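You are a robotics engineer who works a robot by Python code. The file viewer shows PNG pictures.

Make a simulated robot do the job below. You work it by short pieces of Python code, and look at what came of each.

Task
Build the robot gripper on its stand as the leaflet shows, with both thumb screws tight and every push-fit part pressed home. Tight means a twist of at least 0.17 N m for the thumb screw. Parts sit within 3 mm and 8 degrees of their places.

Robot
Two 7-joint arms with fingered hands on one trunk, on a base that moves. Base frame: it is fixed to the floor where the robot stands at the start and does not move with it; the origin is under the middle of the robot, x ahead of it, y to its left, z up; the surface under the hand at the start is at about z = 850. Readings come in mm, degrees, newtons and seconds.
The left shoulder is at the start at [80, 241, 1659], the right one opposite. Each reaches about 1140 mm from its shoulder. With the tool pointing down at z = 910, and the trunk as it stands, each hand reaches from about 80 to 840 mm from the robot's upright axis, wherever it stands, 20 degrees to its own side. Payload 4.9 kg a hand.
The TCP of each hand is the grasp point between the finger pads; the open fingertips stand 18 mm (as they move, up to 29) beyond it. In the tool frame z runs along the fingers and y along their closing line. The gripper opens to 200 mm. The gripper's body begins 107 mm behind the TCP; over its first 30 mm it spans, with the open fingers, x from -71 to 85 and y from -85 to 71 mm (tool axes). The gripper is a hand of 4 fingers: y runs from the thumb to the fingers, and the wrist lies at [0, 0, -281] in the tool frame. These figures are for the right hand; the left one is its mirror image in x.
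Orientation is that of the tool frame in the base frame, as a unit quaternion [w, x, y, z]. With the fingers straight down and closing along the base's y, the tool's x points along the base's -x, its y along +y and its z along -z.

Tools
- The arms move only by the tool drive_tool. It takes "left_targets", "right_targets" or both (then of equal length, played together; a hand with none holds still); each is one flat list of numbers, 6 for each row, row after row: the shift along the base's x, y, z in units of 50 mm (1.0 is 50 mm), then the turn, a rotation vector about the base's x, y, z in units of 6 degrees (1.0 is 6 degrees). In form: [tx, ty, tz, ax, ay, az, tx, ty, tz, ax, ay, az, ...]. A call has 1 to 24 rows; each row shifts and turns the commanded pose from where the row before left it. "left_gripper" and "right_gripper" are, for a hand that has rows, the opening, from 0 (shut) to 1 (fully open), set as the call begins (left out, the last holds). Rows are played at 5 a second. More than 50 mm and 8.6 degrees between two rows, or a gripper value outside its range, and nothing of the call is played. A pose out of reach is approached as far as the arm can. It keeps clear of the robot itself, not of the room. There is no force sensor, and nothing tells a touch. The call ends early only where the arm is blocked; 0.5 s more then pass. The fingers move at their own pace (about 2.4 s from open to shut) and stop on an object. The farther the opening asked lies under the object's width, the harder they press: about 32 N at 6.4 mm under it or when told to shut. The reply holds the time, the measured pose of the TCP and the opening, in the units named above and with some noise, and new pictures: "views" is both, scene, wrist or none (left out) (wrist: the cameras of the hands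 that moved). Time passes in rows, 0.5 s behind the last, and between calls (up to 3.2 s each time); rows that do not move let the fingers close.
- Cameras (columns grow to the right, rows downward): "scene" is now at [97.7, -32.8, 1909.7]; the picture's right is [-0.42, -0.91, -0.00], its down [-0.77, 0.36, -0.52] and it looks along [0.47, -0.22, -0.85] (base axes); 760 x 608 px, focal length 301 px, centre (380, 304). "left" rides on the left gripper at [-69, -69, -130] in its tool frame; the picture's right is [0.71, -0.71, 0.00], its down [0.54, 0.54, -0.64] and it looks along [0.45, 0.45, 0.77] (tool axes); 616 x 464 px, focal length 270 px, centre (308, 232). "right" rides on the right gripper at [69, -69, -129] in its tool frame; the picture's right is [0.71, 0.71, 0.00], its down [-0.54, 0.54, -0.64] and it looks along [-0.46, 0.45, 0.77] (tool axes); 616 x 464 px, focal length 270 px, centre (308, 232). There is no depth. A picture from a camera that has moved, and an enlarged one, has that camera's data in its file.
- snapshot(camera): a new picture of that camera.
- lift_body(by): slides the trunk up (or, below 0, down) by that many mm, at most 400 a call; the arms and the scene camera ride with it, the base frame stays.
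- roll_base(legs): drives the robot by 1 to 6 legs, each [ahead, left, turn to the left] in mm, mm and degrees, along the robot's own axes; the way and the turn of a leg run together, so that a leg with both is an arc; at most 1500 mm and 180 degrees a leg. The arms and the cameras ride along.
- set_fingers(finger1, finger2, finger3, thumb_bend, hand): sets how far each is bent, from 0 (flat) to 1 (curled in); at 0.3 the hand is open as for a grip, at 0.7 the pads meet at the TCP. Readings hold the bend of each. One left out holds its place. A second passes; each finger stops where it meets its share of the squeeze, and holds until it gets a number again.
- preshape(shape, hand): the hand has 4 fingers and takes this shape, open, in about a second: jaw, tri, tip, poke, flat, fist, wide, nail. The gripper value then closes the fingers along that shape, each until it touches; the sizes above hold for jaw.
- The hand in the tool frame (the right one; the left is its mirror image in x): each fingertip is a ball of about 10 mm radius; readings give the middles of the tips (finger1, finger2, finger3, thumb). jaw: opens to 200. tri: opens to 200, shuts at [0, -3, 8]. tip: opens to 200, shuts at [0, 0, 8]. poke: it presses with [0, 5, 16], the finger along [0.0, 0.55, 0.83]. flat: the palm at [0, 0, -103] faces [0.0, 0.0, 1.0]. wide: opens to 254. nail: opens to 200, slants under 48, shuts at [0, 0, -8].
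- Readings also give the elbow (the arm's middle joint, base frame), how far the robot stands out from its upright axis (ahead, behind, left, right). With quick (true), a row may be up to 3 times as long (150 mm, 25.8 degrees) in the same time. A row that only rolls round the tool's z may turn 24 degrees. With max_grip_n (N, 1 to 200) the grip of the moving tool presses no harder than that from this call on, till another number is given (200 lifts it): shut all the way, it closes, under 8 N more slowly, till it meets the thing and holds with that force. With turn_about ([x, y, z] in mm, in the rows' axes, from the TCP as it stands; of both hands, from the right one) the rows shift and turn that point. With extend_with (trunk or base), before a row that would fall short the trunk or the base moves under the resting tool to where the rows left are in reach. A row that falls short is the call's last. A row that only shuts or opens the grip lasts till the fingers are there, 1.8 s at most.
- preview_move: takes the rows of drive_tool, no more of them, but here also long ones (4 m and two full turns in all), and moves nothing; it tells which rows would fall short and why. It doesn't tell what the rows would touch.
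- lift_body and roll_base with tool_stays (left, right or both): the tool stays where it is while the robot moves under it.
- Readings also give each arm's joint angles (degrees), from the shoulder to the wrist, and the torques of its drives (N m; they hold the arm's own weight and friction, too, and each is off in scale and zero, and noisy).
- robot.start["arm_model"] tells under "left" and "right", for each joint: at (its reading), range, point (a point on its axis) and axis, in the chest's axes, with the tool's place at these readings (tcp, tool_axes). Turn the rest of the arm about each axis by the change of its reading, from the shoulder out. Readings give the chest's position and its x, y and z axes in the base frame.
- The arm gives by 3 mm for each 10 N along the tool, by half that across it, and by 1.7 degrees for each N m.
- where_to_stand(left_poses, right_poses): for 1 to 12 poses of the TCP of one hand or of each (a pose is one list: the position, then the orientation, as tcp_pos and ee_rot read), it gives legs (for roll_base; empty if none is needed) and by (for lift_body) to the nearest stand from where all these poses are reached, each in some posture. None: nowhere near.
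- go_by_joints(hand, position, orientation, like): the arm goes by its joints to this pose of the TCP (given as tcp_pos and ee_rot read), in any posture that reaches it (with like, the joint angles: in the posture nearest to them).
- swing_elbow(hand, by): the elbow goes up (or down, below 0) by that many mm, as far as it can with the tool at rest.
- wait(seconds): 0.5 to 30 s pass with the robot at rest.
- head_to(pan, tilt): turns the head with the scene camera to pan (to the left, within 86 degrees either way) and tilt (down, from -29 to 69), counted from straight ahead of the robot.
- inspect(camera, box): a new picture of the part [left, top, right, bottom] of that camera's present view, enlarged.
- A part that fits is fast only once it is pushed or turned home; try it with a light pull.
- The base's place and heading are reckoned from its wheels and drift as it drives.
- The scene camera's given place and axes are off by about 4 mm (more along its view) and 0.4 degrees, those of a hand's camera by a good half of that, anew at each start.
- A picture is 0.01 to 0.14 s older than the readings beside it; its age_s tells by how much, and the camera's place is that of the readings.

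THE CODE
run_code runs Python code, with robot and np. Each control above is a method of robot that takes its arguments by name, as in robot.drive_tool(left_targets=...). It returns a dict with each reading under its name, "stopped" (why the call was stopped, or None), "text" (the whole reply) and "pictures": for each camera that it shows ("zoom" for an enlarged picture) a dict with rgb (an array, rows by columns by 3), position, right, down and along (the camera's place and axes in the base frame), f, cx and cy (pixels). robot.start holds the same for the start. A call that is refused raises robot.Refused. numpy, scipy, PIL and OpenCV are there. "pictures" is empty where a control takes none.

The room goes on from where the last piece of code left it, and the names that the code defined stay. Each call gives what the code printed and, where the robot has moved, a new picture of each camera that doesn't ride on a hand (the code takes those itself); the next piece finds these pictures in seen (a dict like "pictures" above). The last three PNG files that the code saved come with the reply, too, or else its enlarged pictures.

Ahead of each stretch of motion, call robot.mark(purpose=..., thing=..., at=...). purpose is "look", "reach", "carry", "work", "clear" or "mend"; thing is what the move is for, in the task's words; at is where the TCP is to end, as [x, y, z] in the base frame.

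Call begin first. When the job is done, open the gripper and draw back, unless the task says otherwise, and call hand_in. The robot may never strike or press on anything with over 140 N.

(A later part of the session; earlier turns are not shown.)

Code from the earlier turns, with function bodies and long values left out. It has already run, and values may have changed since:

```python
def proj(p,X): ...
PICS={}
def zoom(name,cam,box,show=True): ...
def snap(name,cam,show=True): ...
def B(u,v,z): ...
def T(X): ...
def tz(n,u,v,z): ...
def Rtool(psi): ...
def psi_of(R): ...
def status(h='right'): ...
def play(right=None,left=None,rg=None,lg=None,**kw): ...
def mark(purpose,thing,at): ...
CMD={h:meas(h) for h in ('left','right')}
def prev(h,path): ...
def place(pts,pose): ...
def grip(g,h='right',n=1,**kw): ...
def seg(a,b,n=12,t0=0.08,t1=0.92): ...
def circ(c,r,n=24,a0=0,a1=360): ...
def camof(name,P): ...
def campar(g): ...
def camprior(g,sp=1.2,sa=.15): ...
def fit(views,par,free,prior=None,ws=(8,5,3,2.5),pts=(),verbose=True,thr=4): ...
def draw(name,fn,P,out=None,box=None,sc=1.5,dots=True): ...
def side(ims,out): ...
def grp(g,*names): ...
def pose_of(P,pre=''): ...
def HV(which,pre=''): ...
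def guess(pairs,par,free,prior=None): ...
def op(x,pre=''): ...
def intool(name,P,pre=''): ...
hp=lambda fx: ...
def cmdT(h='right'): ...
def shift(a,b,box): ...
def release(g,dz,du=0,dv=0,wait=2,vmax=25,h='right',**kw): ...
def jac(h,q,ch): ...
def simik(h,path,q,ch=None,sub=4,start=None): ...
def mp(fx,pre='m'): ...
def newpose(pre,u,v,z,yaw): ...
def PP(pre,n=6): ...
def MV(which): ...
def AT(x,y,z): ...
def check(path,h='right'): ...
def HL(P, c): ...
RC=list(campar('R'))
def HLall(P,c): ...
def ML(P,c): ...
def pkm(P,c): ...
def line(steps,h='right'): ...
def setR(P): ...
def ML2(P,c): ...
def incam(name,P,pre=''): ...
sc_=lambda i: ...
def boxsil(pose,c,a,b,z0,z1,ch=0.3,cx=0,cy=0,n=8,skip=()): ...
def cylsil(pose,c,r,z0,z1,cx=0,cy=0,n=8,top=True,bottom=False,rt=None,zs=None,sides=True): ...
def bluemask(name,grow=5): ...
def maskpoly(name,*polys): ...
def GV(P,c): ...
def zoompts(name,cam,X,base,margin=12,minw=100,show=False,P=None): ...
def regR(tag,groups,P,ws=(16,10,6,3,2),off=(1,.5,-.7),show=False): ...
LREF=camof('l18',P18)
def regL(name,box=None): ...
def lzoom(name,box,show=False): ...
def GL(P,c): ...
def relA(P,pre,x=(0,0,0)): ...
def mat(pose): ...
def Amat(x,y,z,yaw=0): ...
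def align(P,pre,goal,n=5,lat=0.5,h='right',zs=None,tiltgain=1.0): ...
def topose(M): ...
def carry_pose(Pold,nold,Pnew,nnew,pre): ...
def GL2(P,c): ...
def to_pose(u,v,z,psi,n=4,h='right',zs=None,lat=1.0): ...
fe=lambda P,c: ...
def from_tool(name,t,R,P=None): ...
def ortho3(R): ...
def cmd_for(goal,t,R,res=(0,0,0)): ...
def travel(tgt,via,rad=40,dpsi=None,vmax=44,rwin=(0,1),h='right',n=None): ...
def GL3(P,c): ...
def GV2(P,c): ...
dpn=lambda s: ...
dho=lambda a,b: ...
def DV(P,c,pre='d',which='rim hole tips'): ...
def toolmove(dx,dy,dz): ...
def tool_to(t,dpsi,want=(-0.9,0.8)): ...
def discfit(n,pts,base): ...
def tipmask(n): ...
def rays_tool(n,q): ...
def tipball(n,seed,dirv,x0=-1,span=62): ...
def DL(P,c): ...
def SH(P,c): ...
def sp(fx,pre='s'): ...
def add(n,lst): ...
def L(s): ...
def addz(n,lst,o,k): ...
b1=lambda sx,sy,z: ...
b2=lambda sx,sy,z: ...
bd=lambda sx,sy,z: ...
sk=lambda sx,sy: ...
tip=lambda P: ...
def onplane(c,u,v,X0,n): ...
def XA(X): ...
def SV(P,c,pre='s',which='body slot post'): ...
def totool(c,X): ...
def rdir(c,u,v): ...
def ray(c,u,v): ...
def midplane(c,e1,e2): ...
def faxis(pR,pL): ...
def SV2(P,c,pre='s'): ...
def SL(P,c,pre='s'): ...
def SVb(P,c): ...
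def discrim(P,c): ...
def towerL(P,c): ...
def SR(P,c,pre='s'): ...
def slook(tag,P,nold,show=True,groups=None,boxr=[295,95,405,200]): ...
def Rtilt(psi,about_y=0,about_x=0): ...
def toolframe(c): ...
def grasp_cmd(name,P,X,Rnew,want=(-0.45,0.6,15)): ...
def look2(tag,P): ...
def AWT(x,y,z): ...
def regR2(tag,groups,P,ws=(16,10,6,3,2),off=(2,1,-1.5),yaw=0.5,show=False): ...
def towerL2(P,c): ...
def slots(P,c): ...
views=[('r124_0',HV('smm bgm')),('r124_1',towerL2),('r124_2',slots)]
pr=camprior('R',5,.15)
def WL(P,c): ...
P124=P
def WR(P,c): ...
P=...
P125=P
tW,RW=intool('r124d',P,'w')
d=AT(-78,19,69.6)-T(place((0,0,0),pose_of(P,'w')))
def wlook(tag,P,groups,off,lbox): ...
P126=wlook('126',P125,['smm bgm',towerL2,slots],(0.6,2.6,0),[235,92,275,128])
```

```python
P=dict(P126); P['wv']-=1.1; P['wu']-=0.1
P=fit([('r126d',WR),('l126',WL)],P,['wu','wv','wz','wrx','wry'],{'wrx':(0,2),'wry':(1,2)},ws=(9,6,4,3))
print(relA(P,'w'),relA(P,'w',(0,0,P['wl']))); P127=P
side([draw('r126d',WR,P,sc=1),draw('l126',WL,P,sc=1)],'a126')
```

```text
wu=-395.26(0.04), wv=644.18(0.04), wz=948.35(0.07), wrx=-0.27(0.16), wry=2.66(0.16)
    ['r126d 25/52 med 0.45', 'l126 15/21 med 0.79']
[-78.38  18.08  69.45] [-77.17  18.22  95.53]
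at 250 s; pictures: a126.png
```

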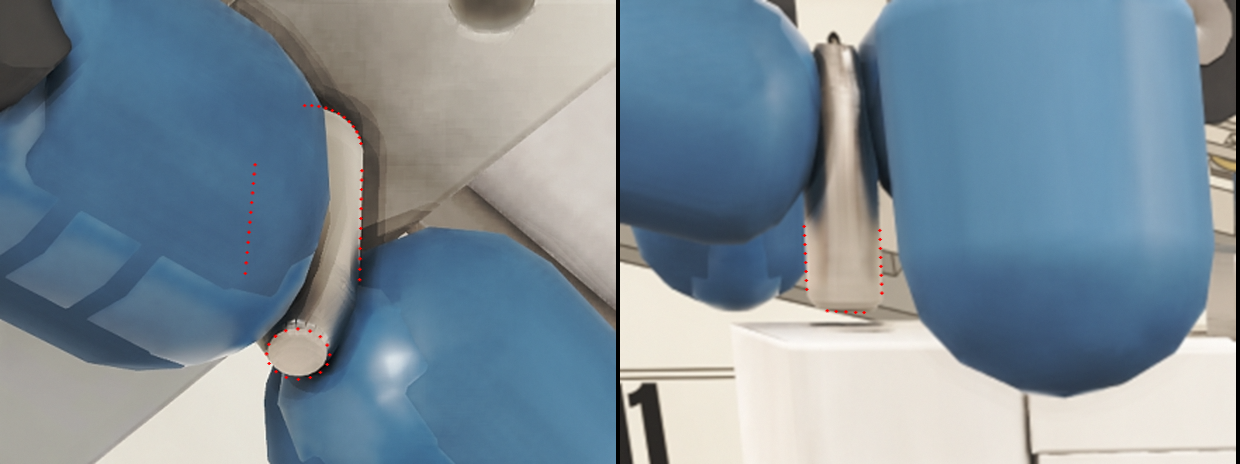

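```python
mark('work','dowel',AT(-78,19,76))
r=play(right=line([(0.2,0.85,-0.3),(0,0,-1.5),(-0.1,0,-2.5),(-0.15,0,-2.7)])); status()
lzoom('l128',[235,92,275,128]); zoom('r128d','right',[285,185,335,240],show=False)
side([PICS[n]['rgb'] for n in('r128d','l128')],'a128')
```

```text
right t=251.2 T [-396.4  645.8  959.8] psi 179.12 tilt [0.11 0.03] | cmd [-394.9  645.4  959.4] psi 179.20 err [-1.5  0.4  0.4] gap 5.7 stop None
   tips [[114.8, -0.2, 5.1], [1.4, 11.1, -9.2], [-114.4, -0.3, 6.5], [0.1, -10.4, -9.2]] q [-38.0, 42.8, 31.7, 51.4, -21.0, -89.5, -48.2] tau [-0.18, 30.74, -3.61, 10.25, -0.08, -0.16, -0.05]
    left shift [-1.66  0.46  0.99]
at 251 s; pictures: scene, a128.png
```

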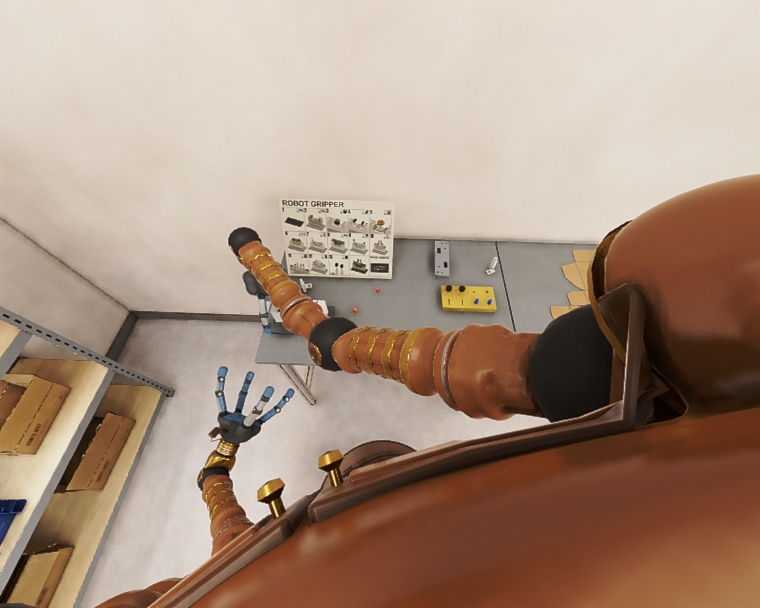

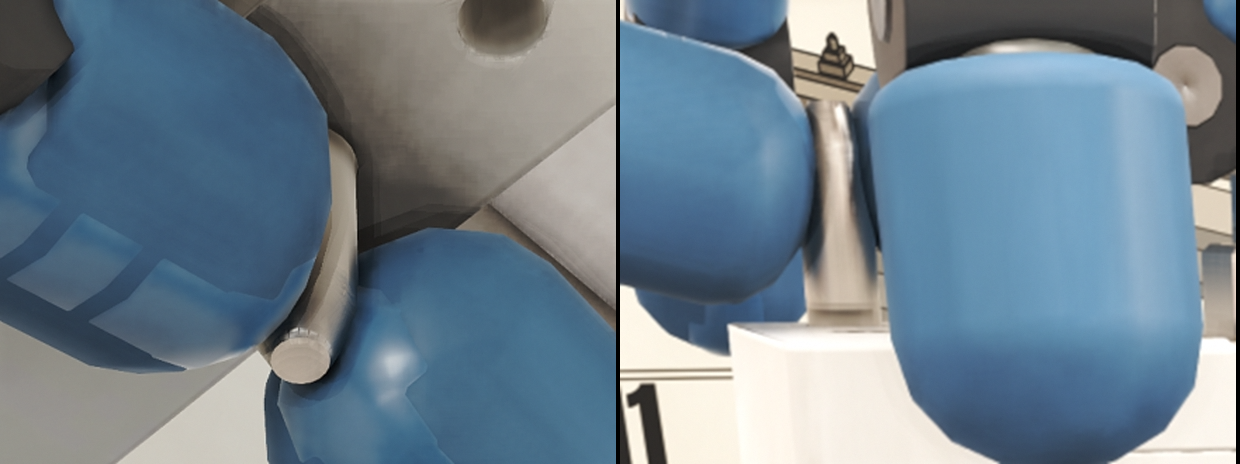

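```python
r=play(right=line([(0,0,0),(0,0,0),(0,0,6),(0,0,9),(0,0,7)]),rg=0.09); status()
lzoom('l129',[235,92,275,128]); zoom('r129d','right',[275,160,345,240],show=False)
side([PICS[n]['rgb'] for n in('r129d','l129')],'a129')
```

```text
right t=253.5 T [-394.1  644.8  981.1] psi 179.12 tilt [0.11 0.03] | cmd [-394.9  645.4  981.4] psi 179.20 err [ 0.8 -0.6 -0.3] gap 18.0 stop None
   tips [[145.6, 0.7, -13.4], [-0.3, 18.6, -8.4], [-144.2, -0.6, -11.2], [0.0, -18.5, -8.0]] q [-38.6, 42.6, 31.4, 54.8, -20.7, -92.5, -48.6] tau [0.37, 32.32, -3.89, 10.69, -0.28, -0.19, 0.0]
    left shift [-0.53  0.2   0.99]
at 254 s; pictures: scene, a129.png
```

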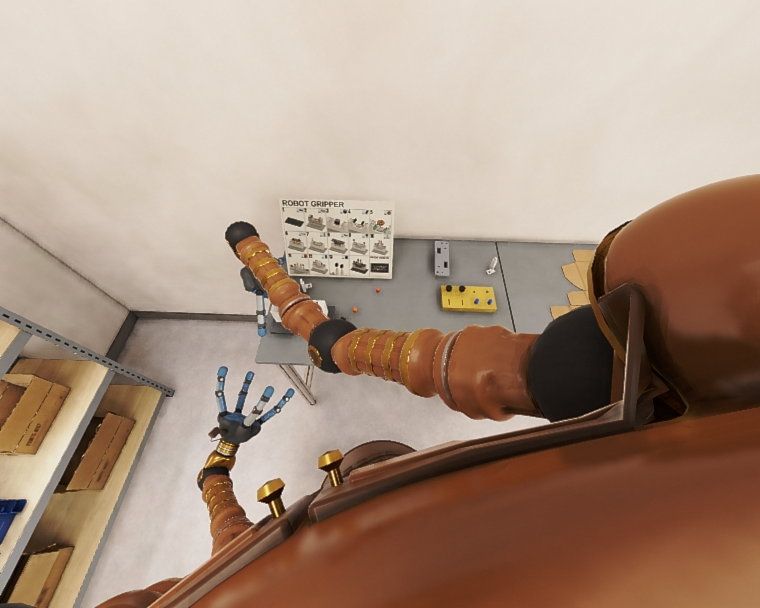

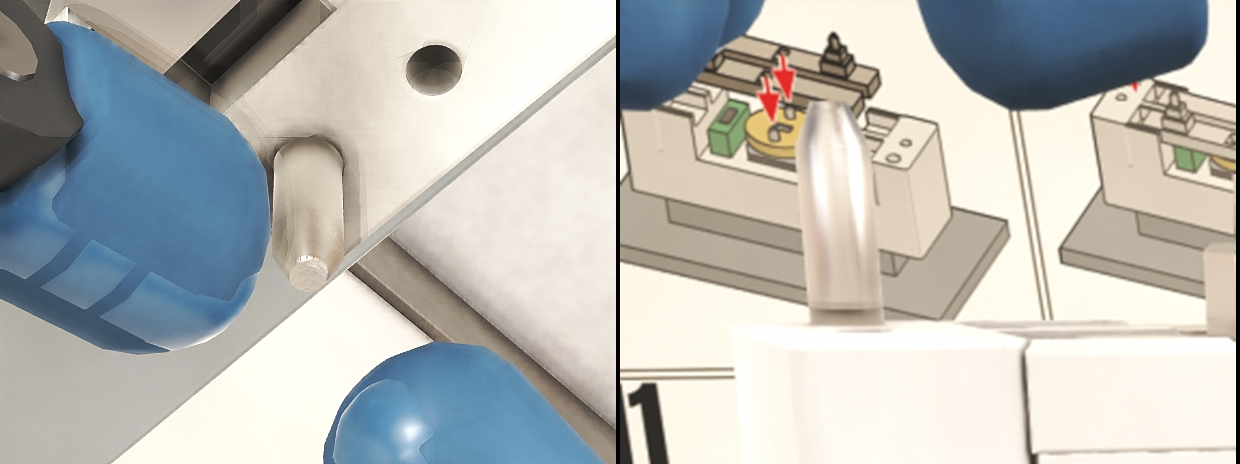

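```python
r=play(right=line([(0,0,2),(0,0,0),(0,0,0),(0,0,0),(0,0,-4),(0,0,-4),(0,0,-3.5),(0,0,-3)]),rg=0,max_grip_n=200); status()
lzoom('l130',[235,92,275,128]); zoom('r130d','right',[275,160,345,240],show=False)
side([PICS[n]['rgb'] for n in('r130d','l130')],'a130')
```

```text
right t=255.6 T [-395.2  645.3  971.3] psi 179.12 tilt [0.09 0.14] | cmd [-394.9  645.4  968.9] psi 179.20 err [-0.3 -0.1  2.4] gap 0.0 stop None
   tips [[122.9, -0.2, 3.5], [-0.8, 7.5, -9.0], [-123.9, 0.4, 2.8], [-0.1, -4.9, -10.1]] q [-38.1, 42.7, 31.2, 53.1, -20.6, -91.0, -48.3] tau [0.4, 28.61, -3.3, 9.05, -0.37, -0.2, 0.02]
    left shift [-1.11  0.58  0.99]
at 256 s; pictures: scene, a130.png
```

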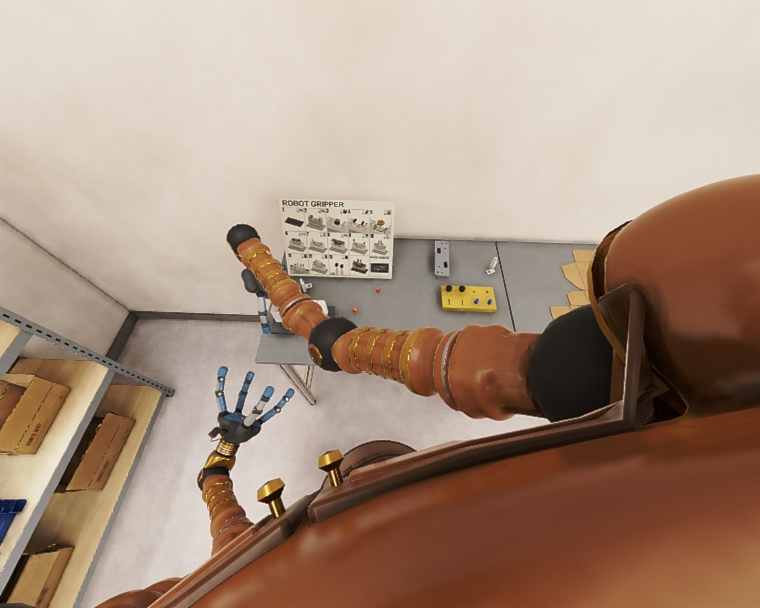

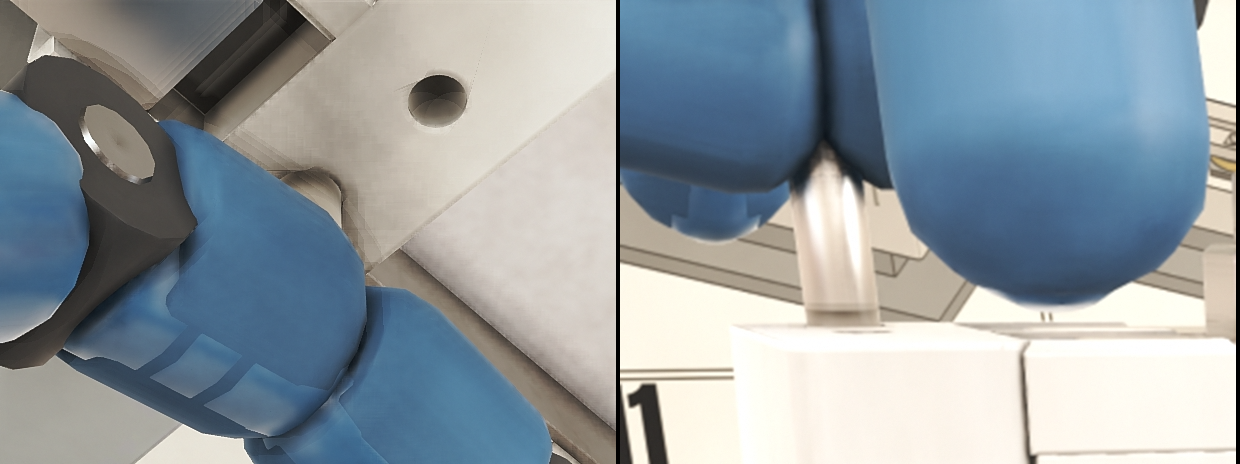

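```python
r=play(right=line([(0,0,-3),(0,0,-3),(0,0,-2.5)])); status()
lzoom('l131',[235,92,275,128]); zoom('r131d','right',[275,160,345,240],show=False)
side([PICS[n]['rgb'] for n in('r131d','l131')],'a131')
```

```text
right t=256.6 T [-395.7  646.1  965. ] psi 178.98 tilt [-0.14  0.09] | cmd [-394.9  645.4  960.4] psi 179.20 err [-0.8  0.6  4.6] gap 0.0 stop None
   tips [[116.8, -0.3, 6.3], [0.0, 7.1, -9.6], [-115.8, 0.0, 5.8], [-0.1, -4.9, -10.1]] q [-37.7, 42.9, 31.1, 51.7, -20.5, -90.0, -48.1] tau [0.81, 25.95, -2.42, 8.19, -0.48, 0.2, -0.07]
    left shift [-1.25  0.15  0.99]
at 257 s; pictures: scene, a131.png
```

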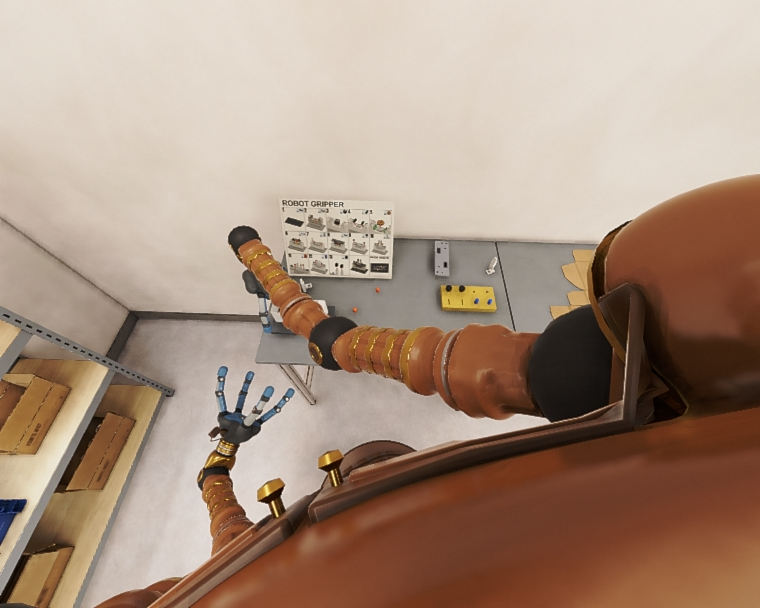

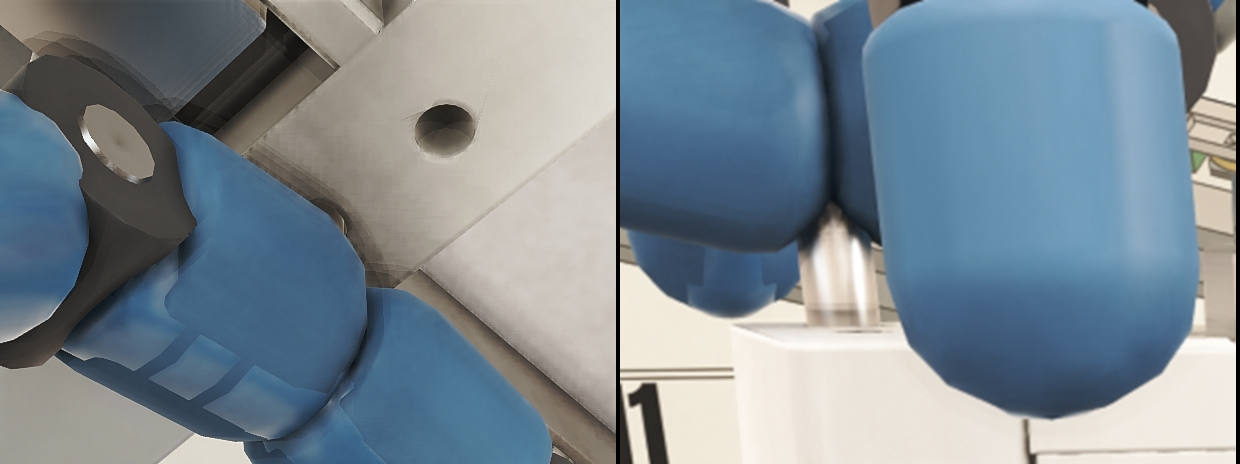

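```python
r=play(right=line([(0,0,-2.5),(0,0,-2.5),(0,0,0)])); status()
lzoom('l132',[235,92,275,128]); print(shift('l131','l132',(20,150,200,270)))
side([PICS[n]['rgb'] for n in('l131','l132')],'a132')
```

```text
right t=257.4 T [-397.   646.8  964.6] psi 178.98 tilt [-0.16  0.2 ] | cmd [-394.9  645.4  955.4] psi 179.20 err [-2.1  1.3  9.2] gap 0.0 stop None
   tips [[116.8, -0.3, 6.3], [0.0, 7.1, -9.6], [-115.8, 0.0, 5.8], [0.0, -4.8, -11.0]] q [-37.6, 43.0, 31.0, 51.2, -20.5, -89.4, -48.0] tau [0.03, 21.09, -1.11, 4.33, -0.2, 0.19, -0.08]
    left shift [-4.57  2.08  0.99]
[-9.72 11.34  0.99]
at 257 s; pictures: scene, a132.png
```

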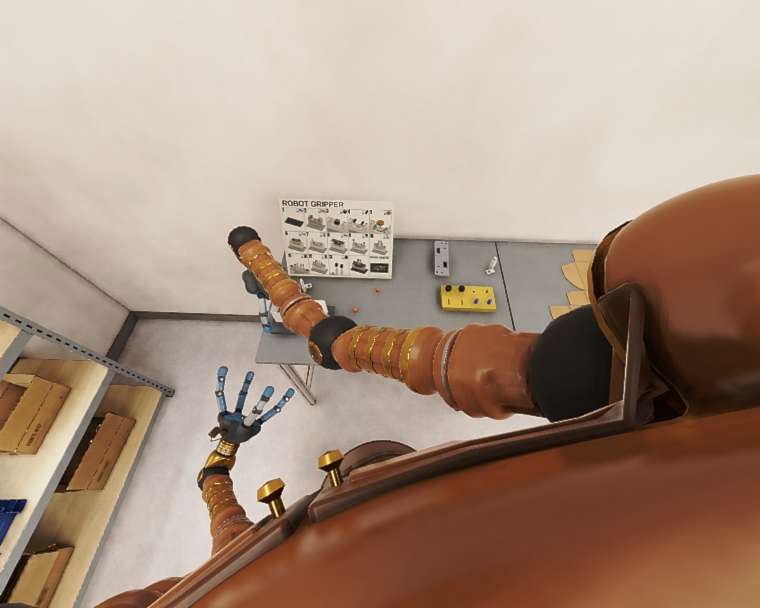

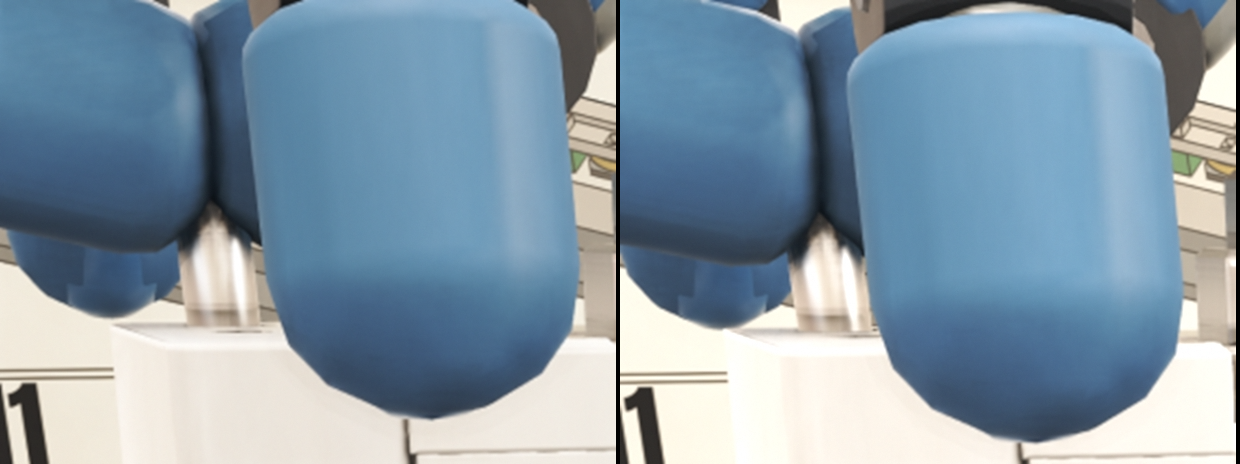

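```python
c0=cmdT()
mark('clear','dowel',(c0[0],c0[1],1000))
r=play(right=line([(0,0,5),(0,0,6),(0,0,8),(0,0,12)])); status()
lzoom('l133',[235,92,275,128]); lzoom('l133b',[225,95,385,215])
side([PICS[n]['rgb'] for n in('l133','l133b')],'a133')
c0=cmdT()
tgt=(B(374.9,756.0,900),Rtool(130))
path=travel(tgt,[(c0[0]+15,c0[1]+2,1003),(-200,660,1003),(100,720,965),(355,753,950)],rad=35,vmax=44,rwin=(0.15,0.7)); check(path); print(prev('right',path[:24]))
for p,R in path: print(T(p).round(0),round(psi_of(R)),end='; ')
```

```text
right t=258.7 T [-395.4  646.   987.3] psi 178.98 tilt [0. 0.] | cmd [-394.9  645.4  986.4] psi 179.20 err [-0.5  0.6  0.9] gap 0.0 stop None
   tips [[116.8, -0.3, 6.3], [-0.1, 7.3, -8.6], [-115.8, 0.0, 5.8], [0.2, -5.1, -10.2]] q [-38.4, 42.5, 30.6, 55.5, -20.2, -93.4, -48.5] tau [0.47, 32.27, -4.03, 10.86, -0.27, -0.13, 0.01]
    left shift [-1.4   1.12  0.99]
    left shift [-1.4   1.11  0.99]
rows 23 q end [ 11.  27.  54.  76. -22. -93. -76.] min margin [ 68.  82.  93.  51. 142.   6.  96.] max step 5.9 leaf 71.3
every row is in reach
[-388.  646.  992.] 179; [-373.  648.  998.] 179; [-349.  650. 1002.] 179; [-317.  652. 1003.] 179; [-278.  655. 1003.] 176; [-234.  658. 1003.] 171; [-191.  663. 1001.] 167; [-148.  670.  996.] 162; [-106.  679.  991.] 158; [-63. 687. 986.] 154; [-21. 696. 980.] 149; [ 22. 704. 975.] 145; [ 64. 713. 970.] 140; [107. 720. 965.] 136; [150. 726. 962.] 132; [193. 732. 960.] 130; [237. 738. 957.] 130; [280. 743. 954.] 130; [319. 748. 952.] 130; [348. 752. 941.] 130; [364. 754. 923.] 130; [371. 755. 908.] 130; [375. 756. 900.] 130;
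at 259 s; pictures: scene, a133.png
```

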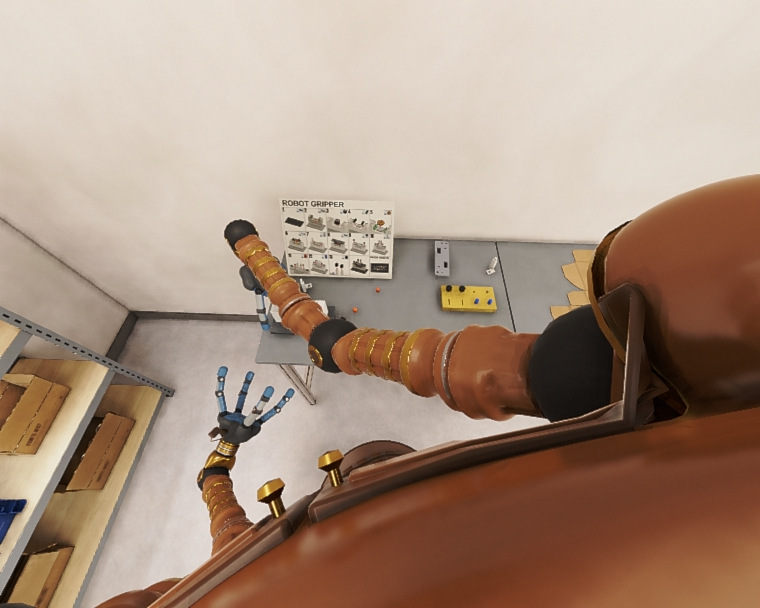

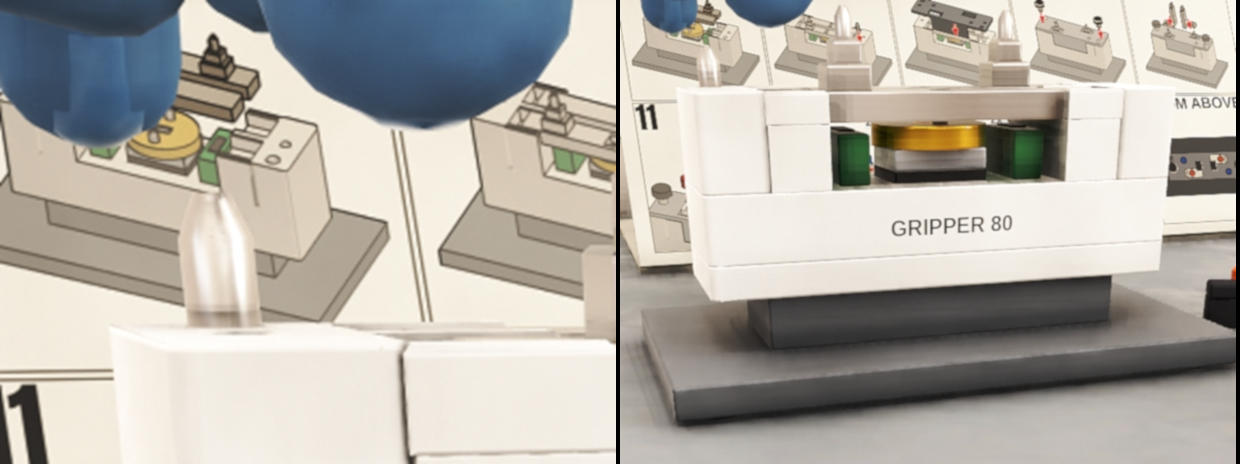

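```python
mark('reach','dowel',(374.9,756,876))
r=play(right=path,rg=0.1); status()
snap('r134','right'); zoom('r134d','right',[284,175,334,213])
```

```text
right t=264.1 T [373.6 756.9 899.3] psi 130.24 tilt [0. 0.] | cmd [374.9 756.  900. ] psi 130.00 err [-1.3  0.9 -0.7] gap 20.4 stop None
   tips [[146.5, -0.4, -13.3], [0.6, 20.0, -7.7], [-146.1, -0.1, -12.5], [0.1, -20.3, -8.6]] q [10.3, 27.4, 54.8, 76.1, -22.0, -92.5, -76.1] tau [0.47, 22.29, -5.18, 10.87, -0.28, -0.17, 0.01]
at 264 s; pictures: scene, r134.png, r134d.png
```

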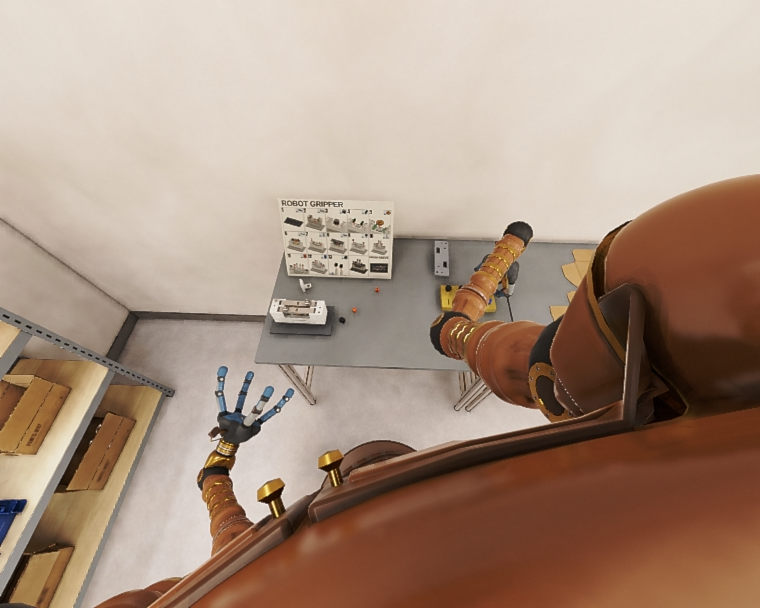

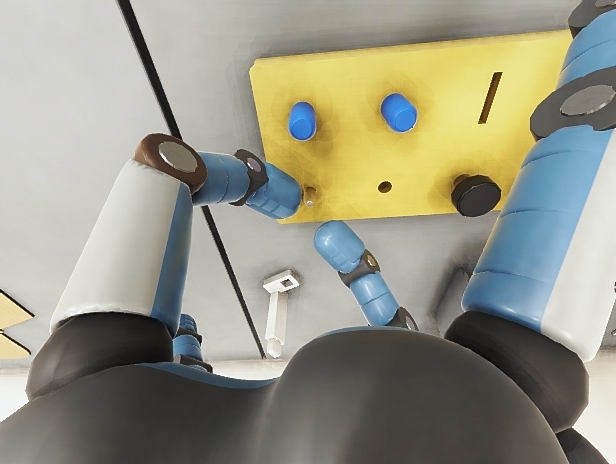

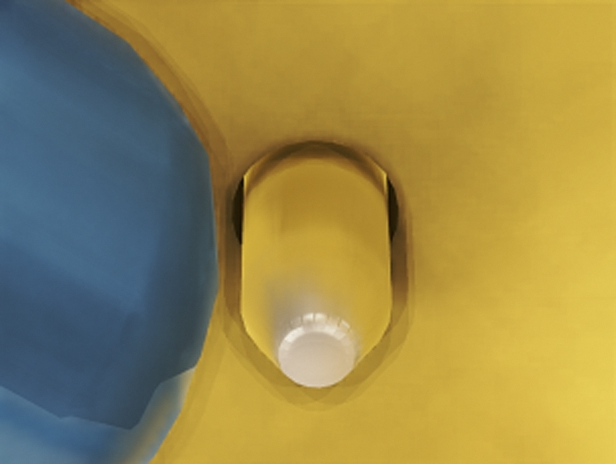

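```python
zoom('r134f','right',[230,258,330,368],show=False); zoom('r134l','right',[275,80,430,150],show=False); zoom('r134s','right',[430,160,520,228],show=False)
h=tz('r134d',315,214,871.5); print('hole',h); X=B(h[0],h[1],871.5); print('in tool',totool(camof('r134d',{}),X).round(2))
g=grasp_cmd('r134d',{},X,Rtool(130),want=(-0.2,0.3,7.5)); print(g)
r=play(right=to_pose(g[0],g[1],876.2,130,n=4,lat=0.5)); status()
zoom('r135','right',[260,175,360,270],show=False)
r=grip(0,n=3,max_grip_n=8); status()
mark('carry','dowel',AT(78,-19,75))
r=play(right=line([(0,0,4),(0,0,5)])); status()
zoom('r136','right',[260,175,360,270],show=False); print(shift('r122','r136',(280,232,320,272)))
side([PICS[n]['rgb'] for n in('r135','r136')],'a136')
```

```text
hole [374.8 757.1 871.5]
in tool [-0.5   1.05 30.32]
[374.6484757  756.80467727 877.22037657]
right t=265.2 T [375.3 757.5 877.4] psi 130.07 tilt [-0.14 -0.09] | cmd [374.6 756.8 876.2] psi 130.00 err [0.7 0.6 1.2] gap 20.6 stop None
   tips [[146.5, -0.4, -13.3], [0.0, 18.7, -7.5], [-146.1, -0.1, -12.5], [0.1, -20.3, -8.6]] q [11.4, 27.4, 54.5, 72.6, -21.9, -89.4, -75.4] tau [-0.6, 20.61, -4.81, 10.07, -0.05, -0.3, 0.01]
right t=266.3 T [374.3 757.8 876.7] psi 130.07 tilt [-0.14 -0.09] | cmd [374.6 756.8 876.2] psi 130.00 err [-0.4  1.   0.5] gap 5.9 stop None
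   tips [[143.3, -0.3, -11.8], [0.0, 12.4, -8.2], [-144.7, -0.3, -11.2], [0.4, -11.9, -7.4]] q [11.3, 27.4, 54.5, 72.7, -21.8, -89.4, -75.4] tau [0.47, 20.94, -4.64, 10.01, -0.28, -0.1, 0.01]
right t=267.2 T [373.6 755.8 884.7] psi 130.07 tilt [-0.14 -0.09] | cmd [374.6 756.8 885.2] psi 130.00 err [-1.  -1.  -0.5] gap 6.5 stop None
   tips [[124.2, 0.0, 1.9], [-0.2, 10.2, -8.7], [-123.5, 0.0, 2.1], [-0.2, -10.4, -8.6]] q [11.1, 27.3, 54.4, 73.9, -21.8, -90.6, -75.5] tau [0.61, 22.62, -5.28, 10.6, -0.32, -0.07, -0.04]
[ 5.64 -1.75  0.97]
at 267 s; pictures: scene, a136.png
```

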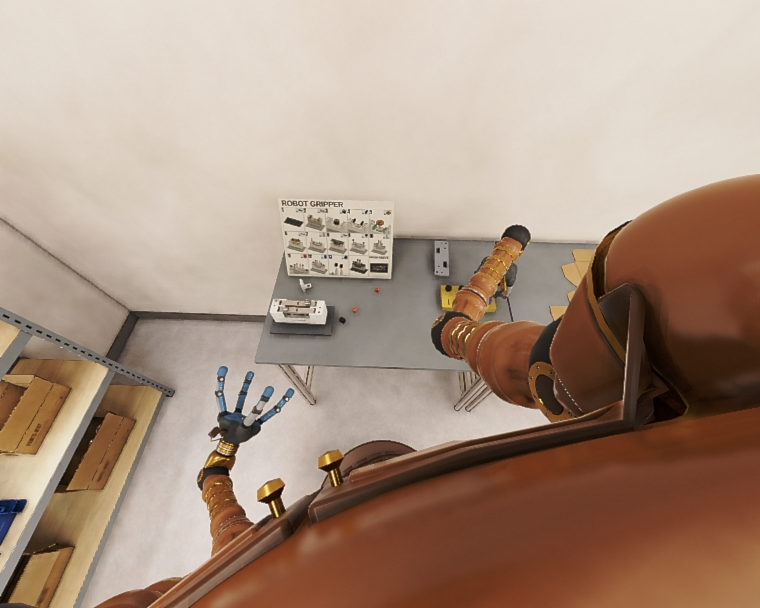

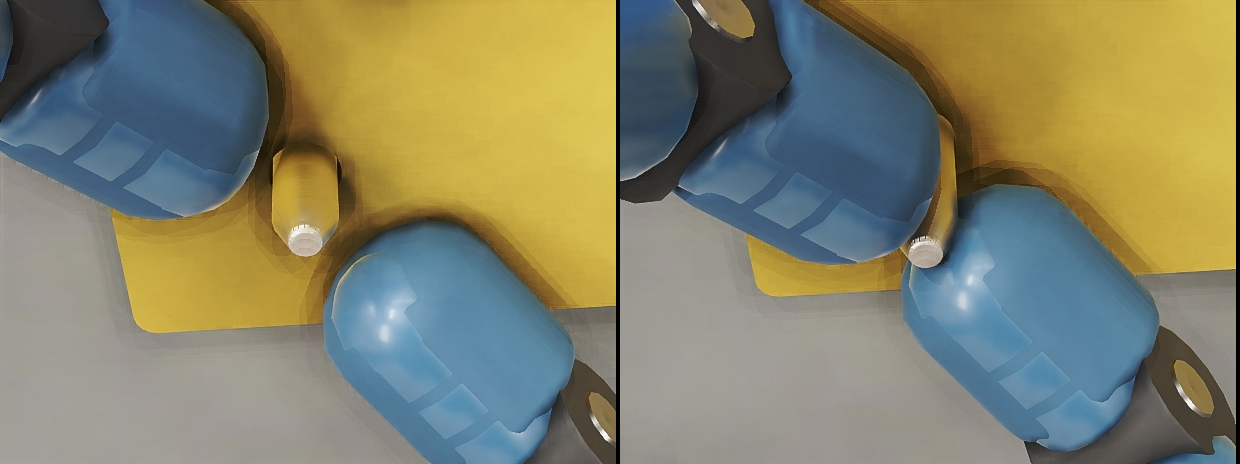

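```python
c0=cmdT(); e=AWT(78,-19,68.5)+np.array([0.0,-1.2,0]); e[2]=971; print(e)
pre_=line([(0,0,6),(0,0,9)]); st=CMD['right']; CMD['right']=pre_[-1]
tgt=(B(*e),Rtool(179.2))
path=pre_+travel(tgt,[(c0[0]-5,c0[1],940),(100,690,955),(-190,615,985)],rad=35,vmax=44,rwin=(0.15,0.8)); CMD['right']=st; check(path)
r=play(right=path); status()
snap('r137','right'); zoom('r137d','right',[285,185,335,240],show=False)
q=proj(LREF|{'f':270,'cx':308,'cy':232},B(*AT(78,-19,78))); print(q)
lzoom('l137',[q[0]-20,q[1]-18,q[0]+20,q[1]+18],show=False)
side([PICS[n]['rgb'] for n in('r137d','l137')],'a137')
```

```text
[-239.29396243  604.23141736  971.        ]
rows 21 q end [ -43.   21.   34.   87.  -12. -105.  -54.] min margin [ 64.  77.  92.  47. 142.   6.  96.] max step 5.5 leaf 76.8
right t=272.5 T [-239.2  602.6  971.6] psi 179.12 tilt [-0.2  -0.16] | cmd [-239.3  604.2  971. ] psi 179.20 err [ 0.1 -1.7  0.6] gap 6.5 stop None
   tips [[115.9, -0.1, 5.9], [-0.2, 10.2, -8.7], [-116.1, 0.0, 6.3], [-0.2, -10.4, -8.6]] q [-43.0, 21.5, 34.3, 87.5, -12.0, -105.0, -54.6] tau [-0.03, 21.7, -2.42, 11.64, -0.12, -0.18, -0.04]
[360.26978701 110.28922377]
    left shift [-1.06  0.25  0.99]
at 273 s; pictures: scene, r137.png, a137.png
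```

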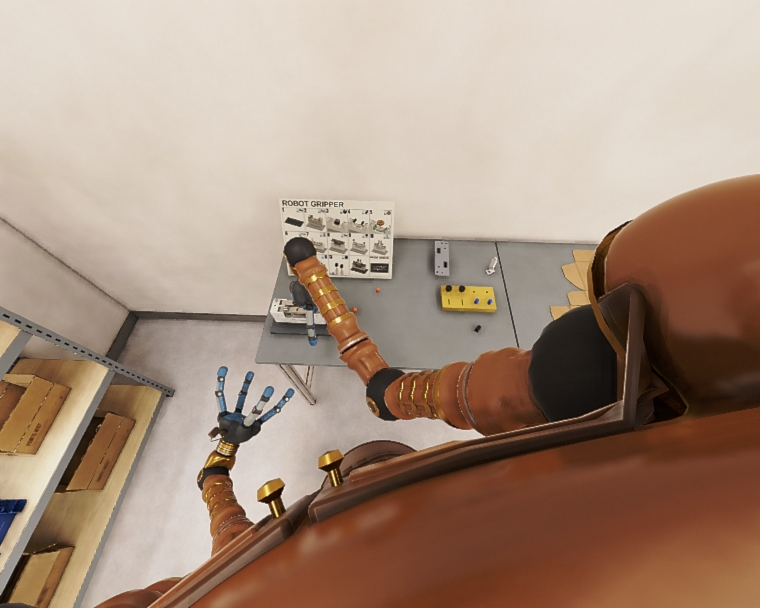

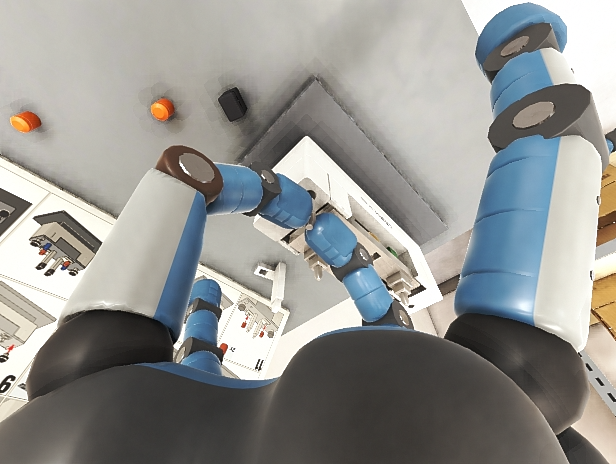

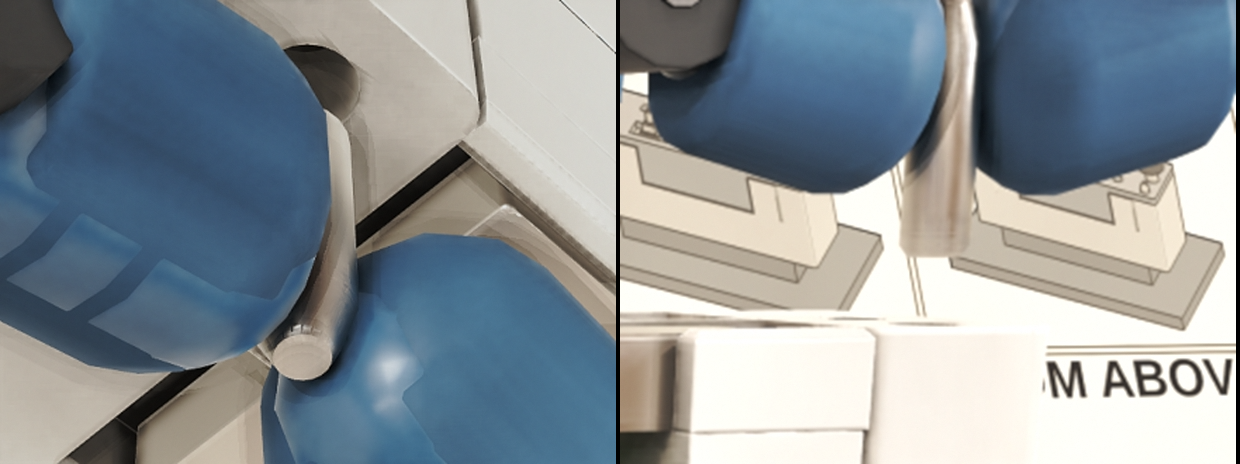

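```python
def towerR(P,c): return [place(seg((90,-24,68.2),(90,-5,68.2),7),pose_of(P)),place(seg((90,14,68.2),(90,24,68.2),4),pose_of(P)),place(seg((86,-28,68.2),(69,-28,68.2),6),pose_of(P)),place(seg((66,-22,68.4),(66,-15,68.4),4),pose_of(P)),place(seg((66,6,68.4),(66,22,68.4),5),pose_of(P)),place(seg((86,28,68.2),(70,28,68.2),5),pose_of(P))]
def frontlow(P,c): return [place(seg((85,-28,0.3),(-85,-28,0.3),20),pose_of(P))]
P=dict(P127); P.update(campar('R')); grp('R','r137','r137d'); bluemask('r137d',3); bluemask('l137',3); P['R_c']=.43
P=guess([('r137d',309,82,op((78,-19,68.5))),('r137d',462,143,op((66,-23.5,68.5)))],P,RC[:3],camprior('R',2,.1))
off=T(np.array([P[k] for k in RC[:3]])); print(off)
P=regR2('r138',['bgp',towerR,frontlow],P,off=off,yaw=.43,ws=(8,6,5,3,2),show=True)
P.update(zip(PP('w'),from_tool('r137d',tW,RW,P))); print('pred',relA(P,'w'))
P=guess([('r137d',302,356,lambda P:place((0,0,P['wl']),pose_of(P,'w'))),('r137d',347,135,op((0.5,-4,0.6),'w')),('l137',315,257,op((0,0,0),'w')),('l137',323,160,op((0,0,11),'w'))],P,['wu','wv','wz','wrx','wry'],{'wrx':(0,3),'wry':(0,3)})
side([draw('r137d',WR,P,sc=1),draw('l137',WL,P,sc=1)],'a137'); P138=P
```

```text
guess {'R_x': 5.53, 'R_y': -2.4, 'R_z': -4.53} rms 1.41
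[-0.37335119  6.0155942  -4.53087954]
R_x=2.18(0.26), R_y=-2.97(0.40), R_z=-1.15(0.27), R_a=-0.12(0.13), R_b=-0.17(0.08), R_c=0.55(0.06)
    ['r138_0 9/20 med 0.83', 'r138_1 22/31 med 0.24', 'r138_2 20/20 med 0.26']
    cam corr T [ 1.66  3.29 -1.15]
pred [ 77.89 -18.03  75.41]
guess {'wu': -239.88, 'wv': 606.37, 'wz': 954.69, 'wrx': 0.81, 'wry': 3.86} rms 8.57
at 273 s; pictures: reg.png, a137.png
```

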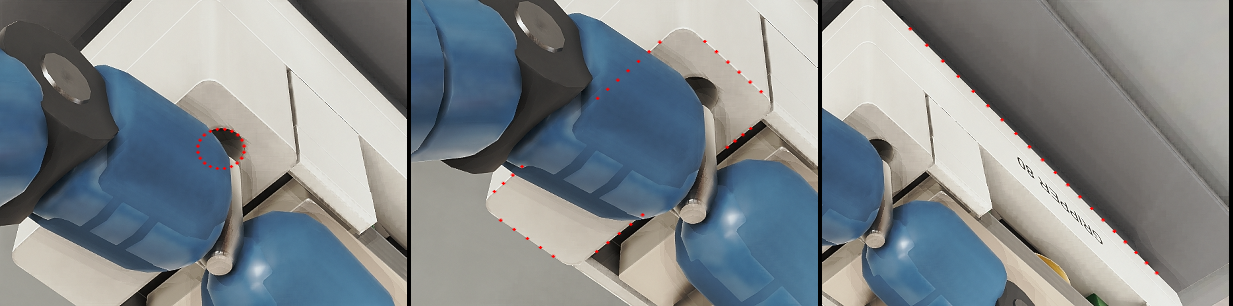

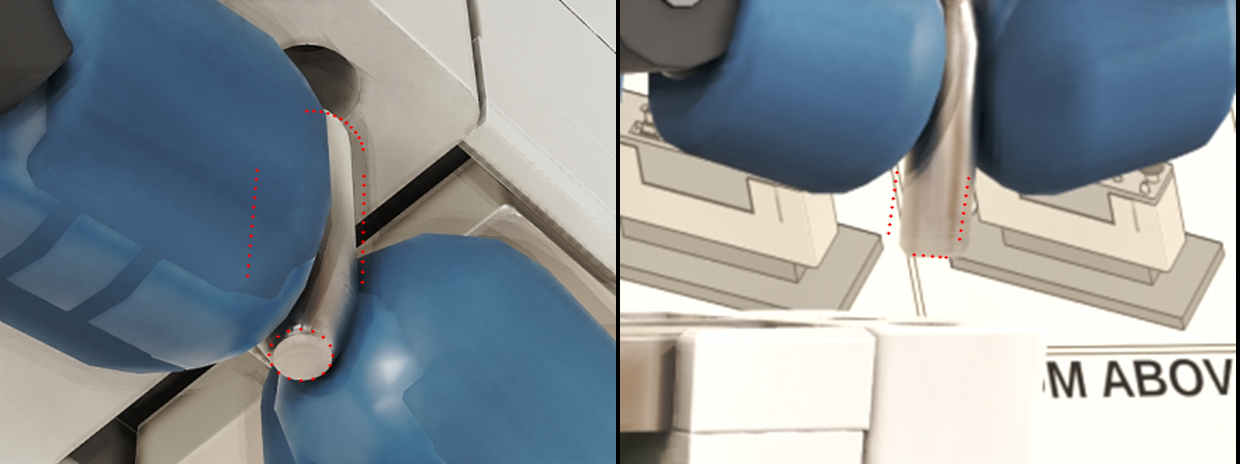

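```python
P=dict(P138)
P=guess([('r137d',302,356,lambda P:place((0,0,P['wl']),pose_of(P,'w'))),('r137d',349,150,op((-2.83,-2.83,1.),'w')),('l137',315,257,op((0,0,0),'w')),('l137',321,160,op((0,0,11),'w'))],P,['wu','wv','wz','wrx','wry'],{'wrx':(0,3),'wry':(0,3)})
P=fit([('r137d',WR),('l137',WL)],P,['wu','wv','wz','wrx','wry'],{'wrx':(0,2),'wry':(0,2)},ws=(6,4,3))
print(relA(P,'w'),relA(P,'w',(0,0,P['wl']))); P139=P
side([draw('r137d',WR,P,sc=1),draw('l137',WL,P,sc=1)],'a137')
tW,RW=intool('r137d',P,'w'); print(tW.round(2),(tW+RW@np.array([0,0,P['wl']])).round(2))
```

```text
guess {'wu': -238.41, 'wv': 606.69, 'wz': 954.15, 'wrx': 0.88, 'wry': -0.14} rms 3.32
wu=-238.43(0.04), wv=606.54(0.03), wz=954.62(0.05), wrx=0.81(0.16), wry=-0.15(0.16)
    ['r137d 22/52 med 0.22', 'l137 21/21 med 0.55']
[ 78.69 -18.57  75.72] [ 78.62 -18.94 101.82]
[ 0.15 -0.56 16.61] [ 0.51 -0.37 -9.5 ]
at 273 s; pictures: a137.png
```

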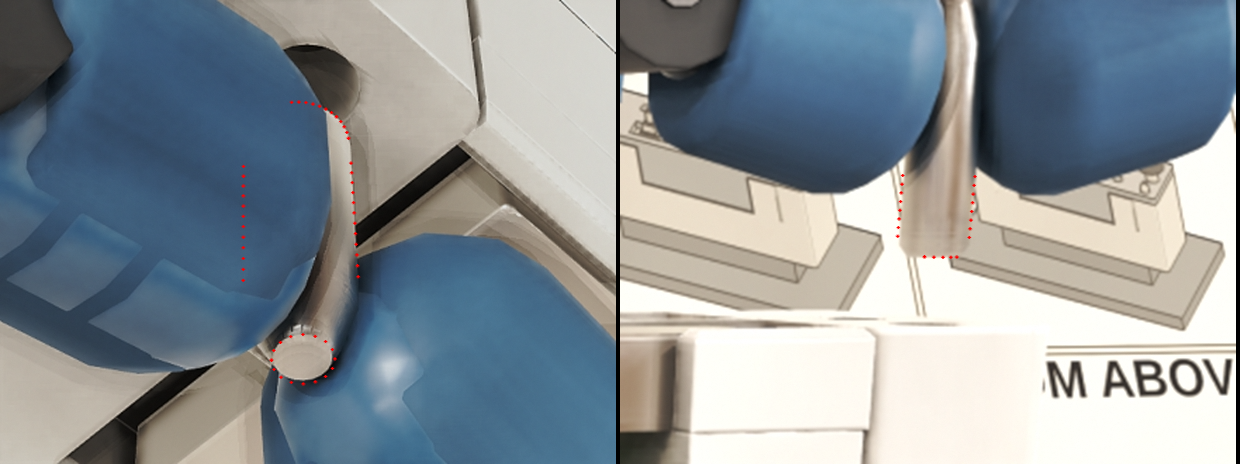

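```python
d=AT(78,-19,69.6)-T(place((0,0,0),pose_of(P139,'w'))); print(d)
r=play(right=line([(d[0]*.5,d[1]*.5,d[2]*.3),(d[0]*.5,d[1]*.5,d[2]*.4),(0,0,d[2]*.3)])); status()
lb=[q[0]-20,q[1]-18,q[0]+20,q[1]+18]
P140=wlook('140',P139,['bgp',towerR,frontlow],(1.66,3.3,-1.1),lb)
```

```text
[-0.6916533  -0.42573366 -6.12167986]
right t=273.5 T [-239.9  602.2  965. ] psi 179.12 tilt [-0.2  -0.16] | cmd [-240.   603.8  964.9] psi 179.20 err [ 0.1 -1.6  0.1] gap 6.5 stop None
   tips [[115.9, -0.1, 5.9], [-0.2, 10.2, -8.7], [-116.1, 0.0, 6.3], [-0.2, -10.4, -8.6]] q [-43.0, 21.4, 34.2, 86.7, -11.9, -104.2, -54.4] tau [0.41, 22.37, -2.68, 11.43, -0.26, -0.22, -0.09]
R_x=3.18(0.28), R_y=-2.61(0.40), R_z=-2.17(0.27), R_a=-0.12(0.13), R_b=-0.31(0.09), R_c=0.45(0.06)
    ['r140_0 4/20 med 1.26', 'r140_1 22/31 med 0.43', 'r140_2 20/20 med 0.27']
    cam corr T [ 0.89  4.02 -2.17]
    left shift [-1.35  0.41  0.99]
pred [ 77.75 -19.15  69.43]
wu=-239.31(0.03), wv=605.93(0.03), wz=948.46(0.05)
    ['r140d 22/52 med 0.47', 'l140 21/21 med 0.53']
fit [ 77.82 -19.18  69.56]
at 274 s; pictures: scene, a140.png
```

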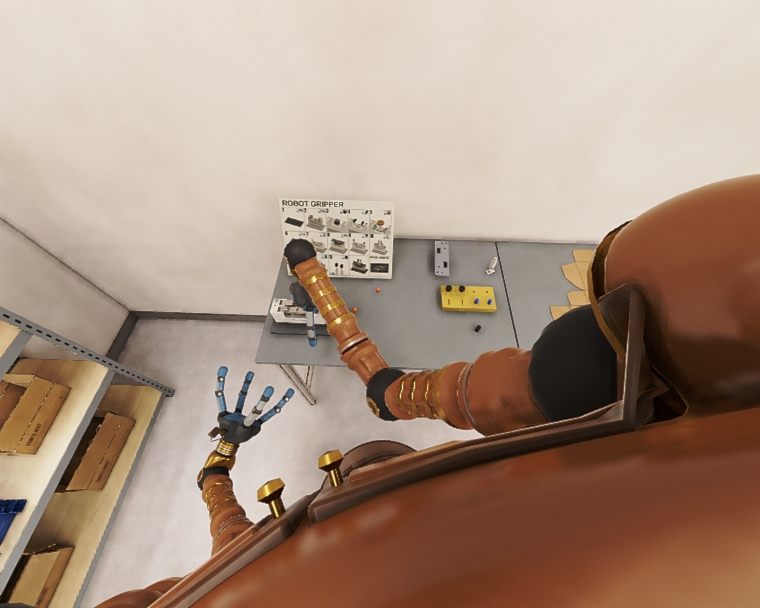

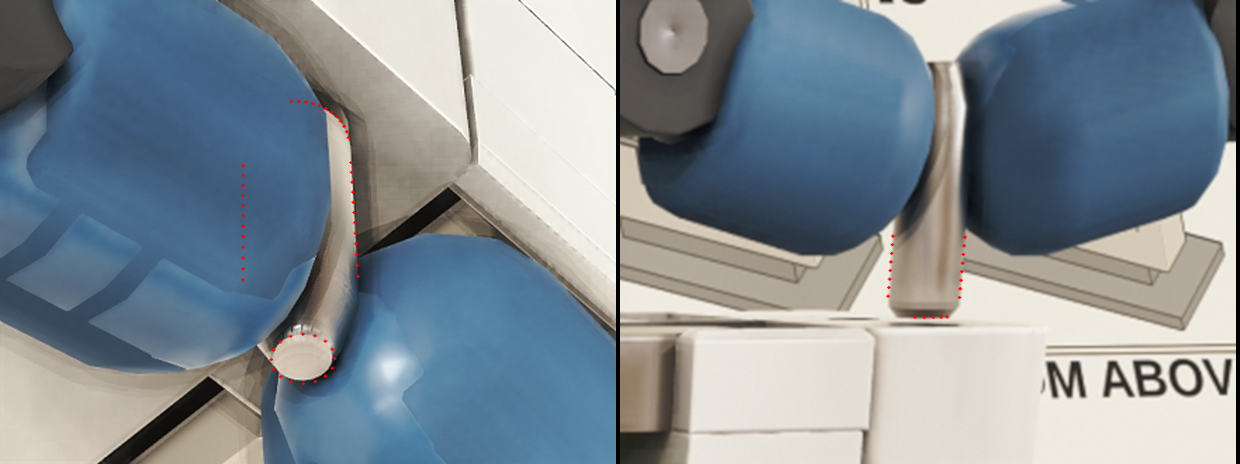

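```python
mark('work','dowel',AT(78,-19,76))
r=play(right=line([(0.15,0.2,-1.5),(0,0,-2.5),(0,0,-3)])); status()
lzoom('l141',lb); zoom('r141d','right',[285,185,335,240],show=False)
side([PICS[n]['rgb'] for n in('r141d','l141')],'a141')
```

```text
right t=274.4 T [-241.   603.9  959.7] psi 179.12 tilt [-0.2  -0.16] | cmd [-239.8  604.   957.9] psi 179.20 err [-1.2 -0.1  1.8] gap 6.3 stop None
   tips [[115.9, -0.1, 5.9], [-0.2, 10.2, -8.7], [-116.1, 0.0, 6.3], [-0.2, -10.4, -8.6]] q [-42.9, 21.2, 34.2, 86.1, -11.7, -103.4, -54.3] tau [0.29, 20.06, -2.12, 10.33, -0.19, -0.23, -0.07]
    left shift [-1.91  0.67  0.99]
at 274 s; pictures: scene, a141.png
```

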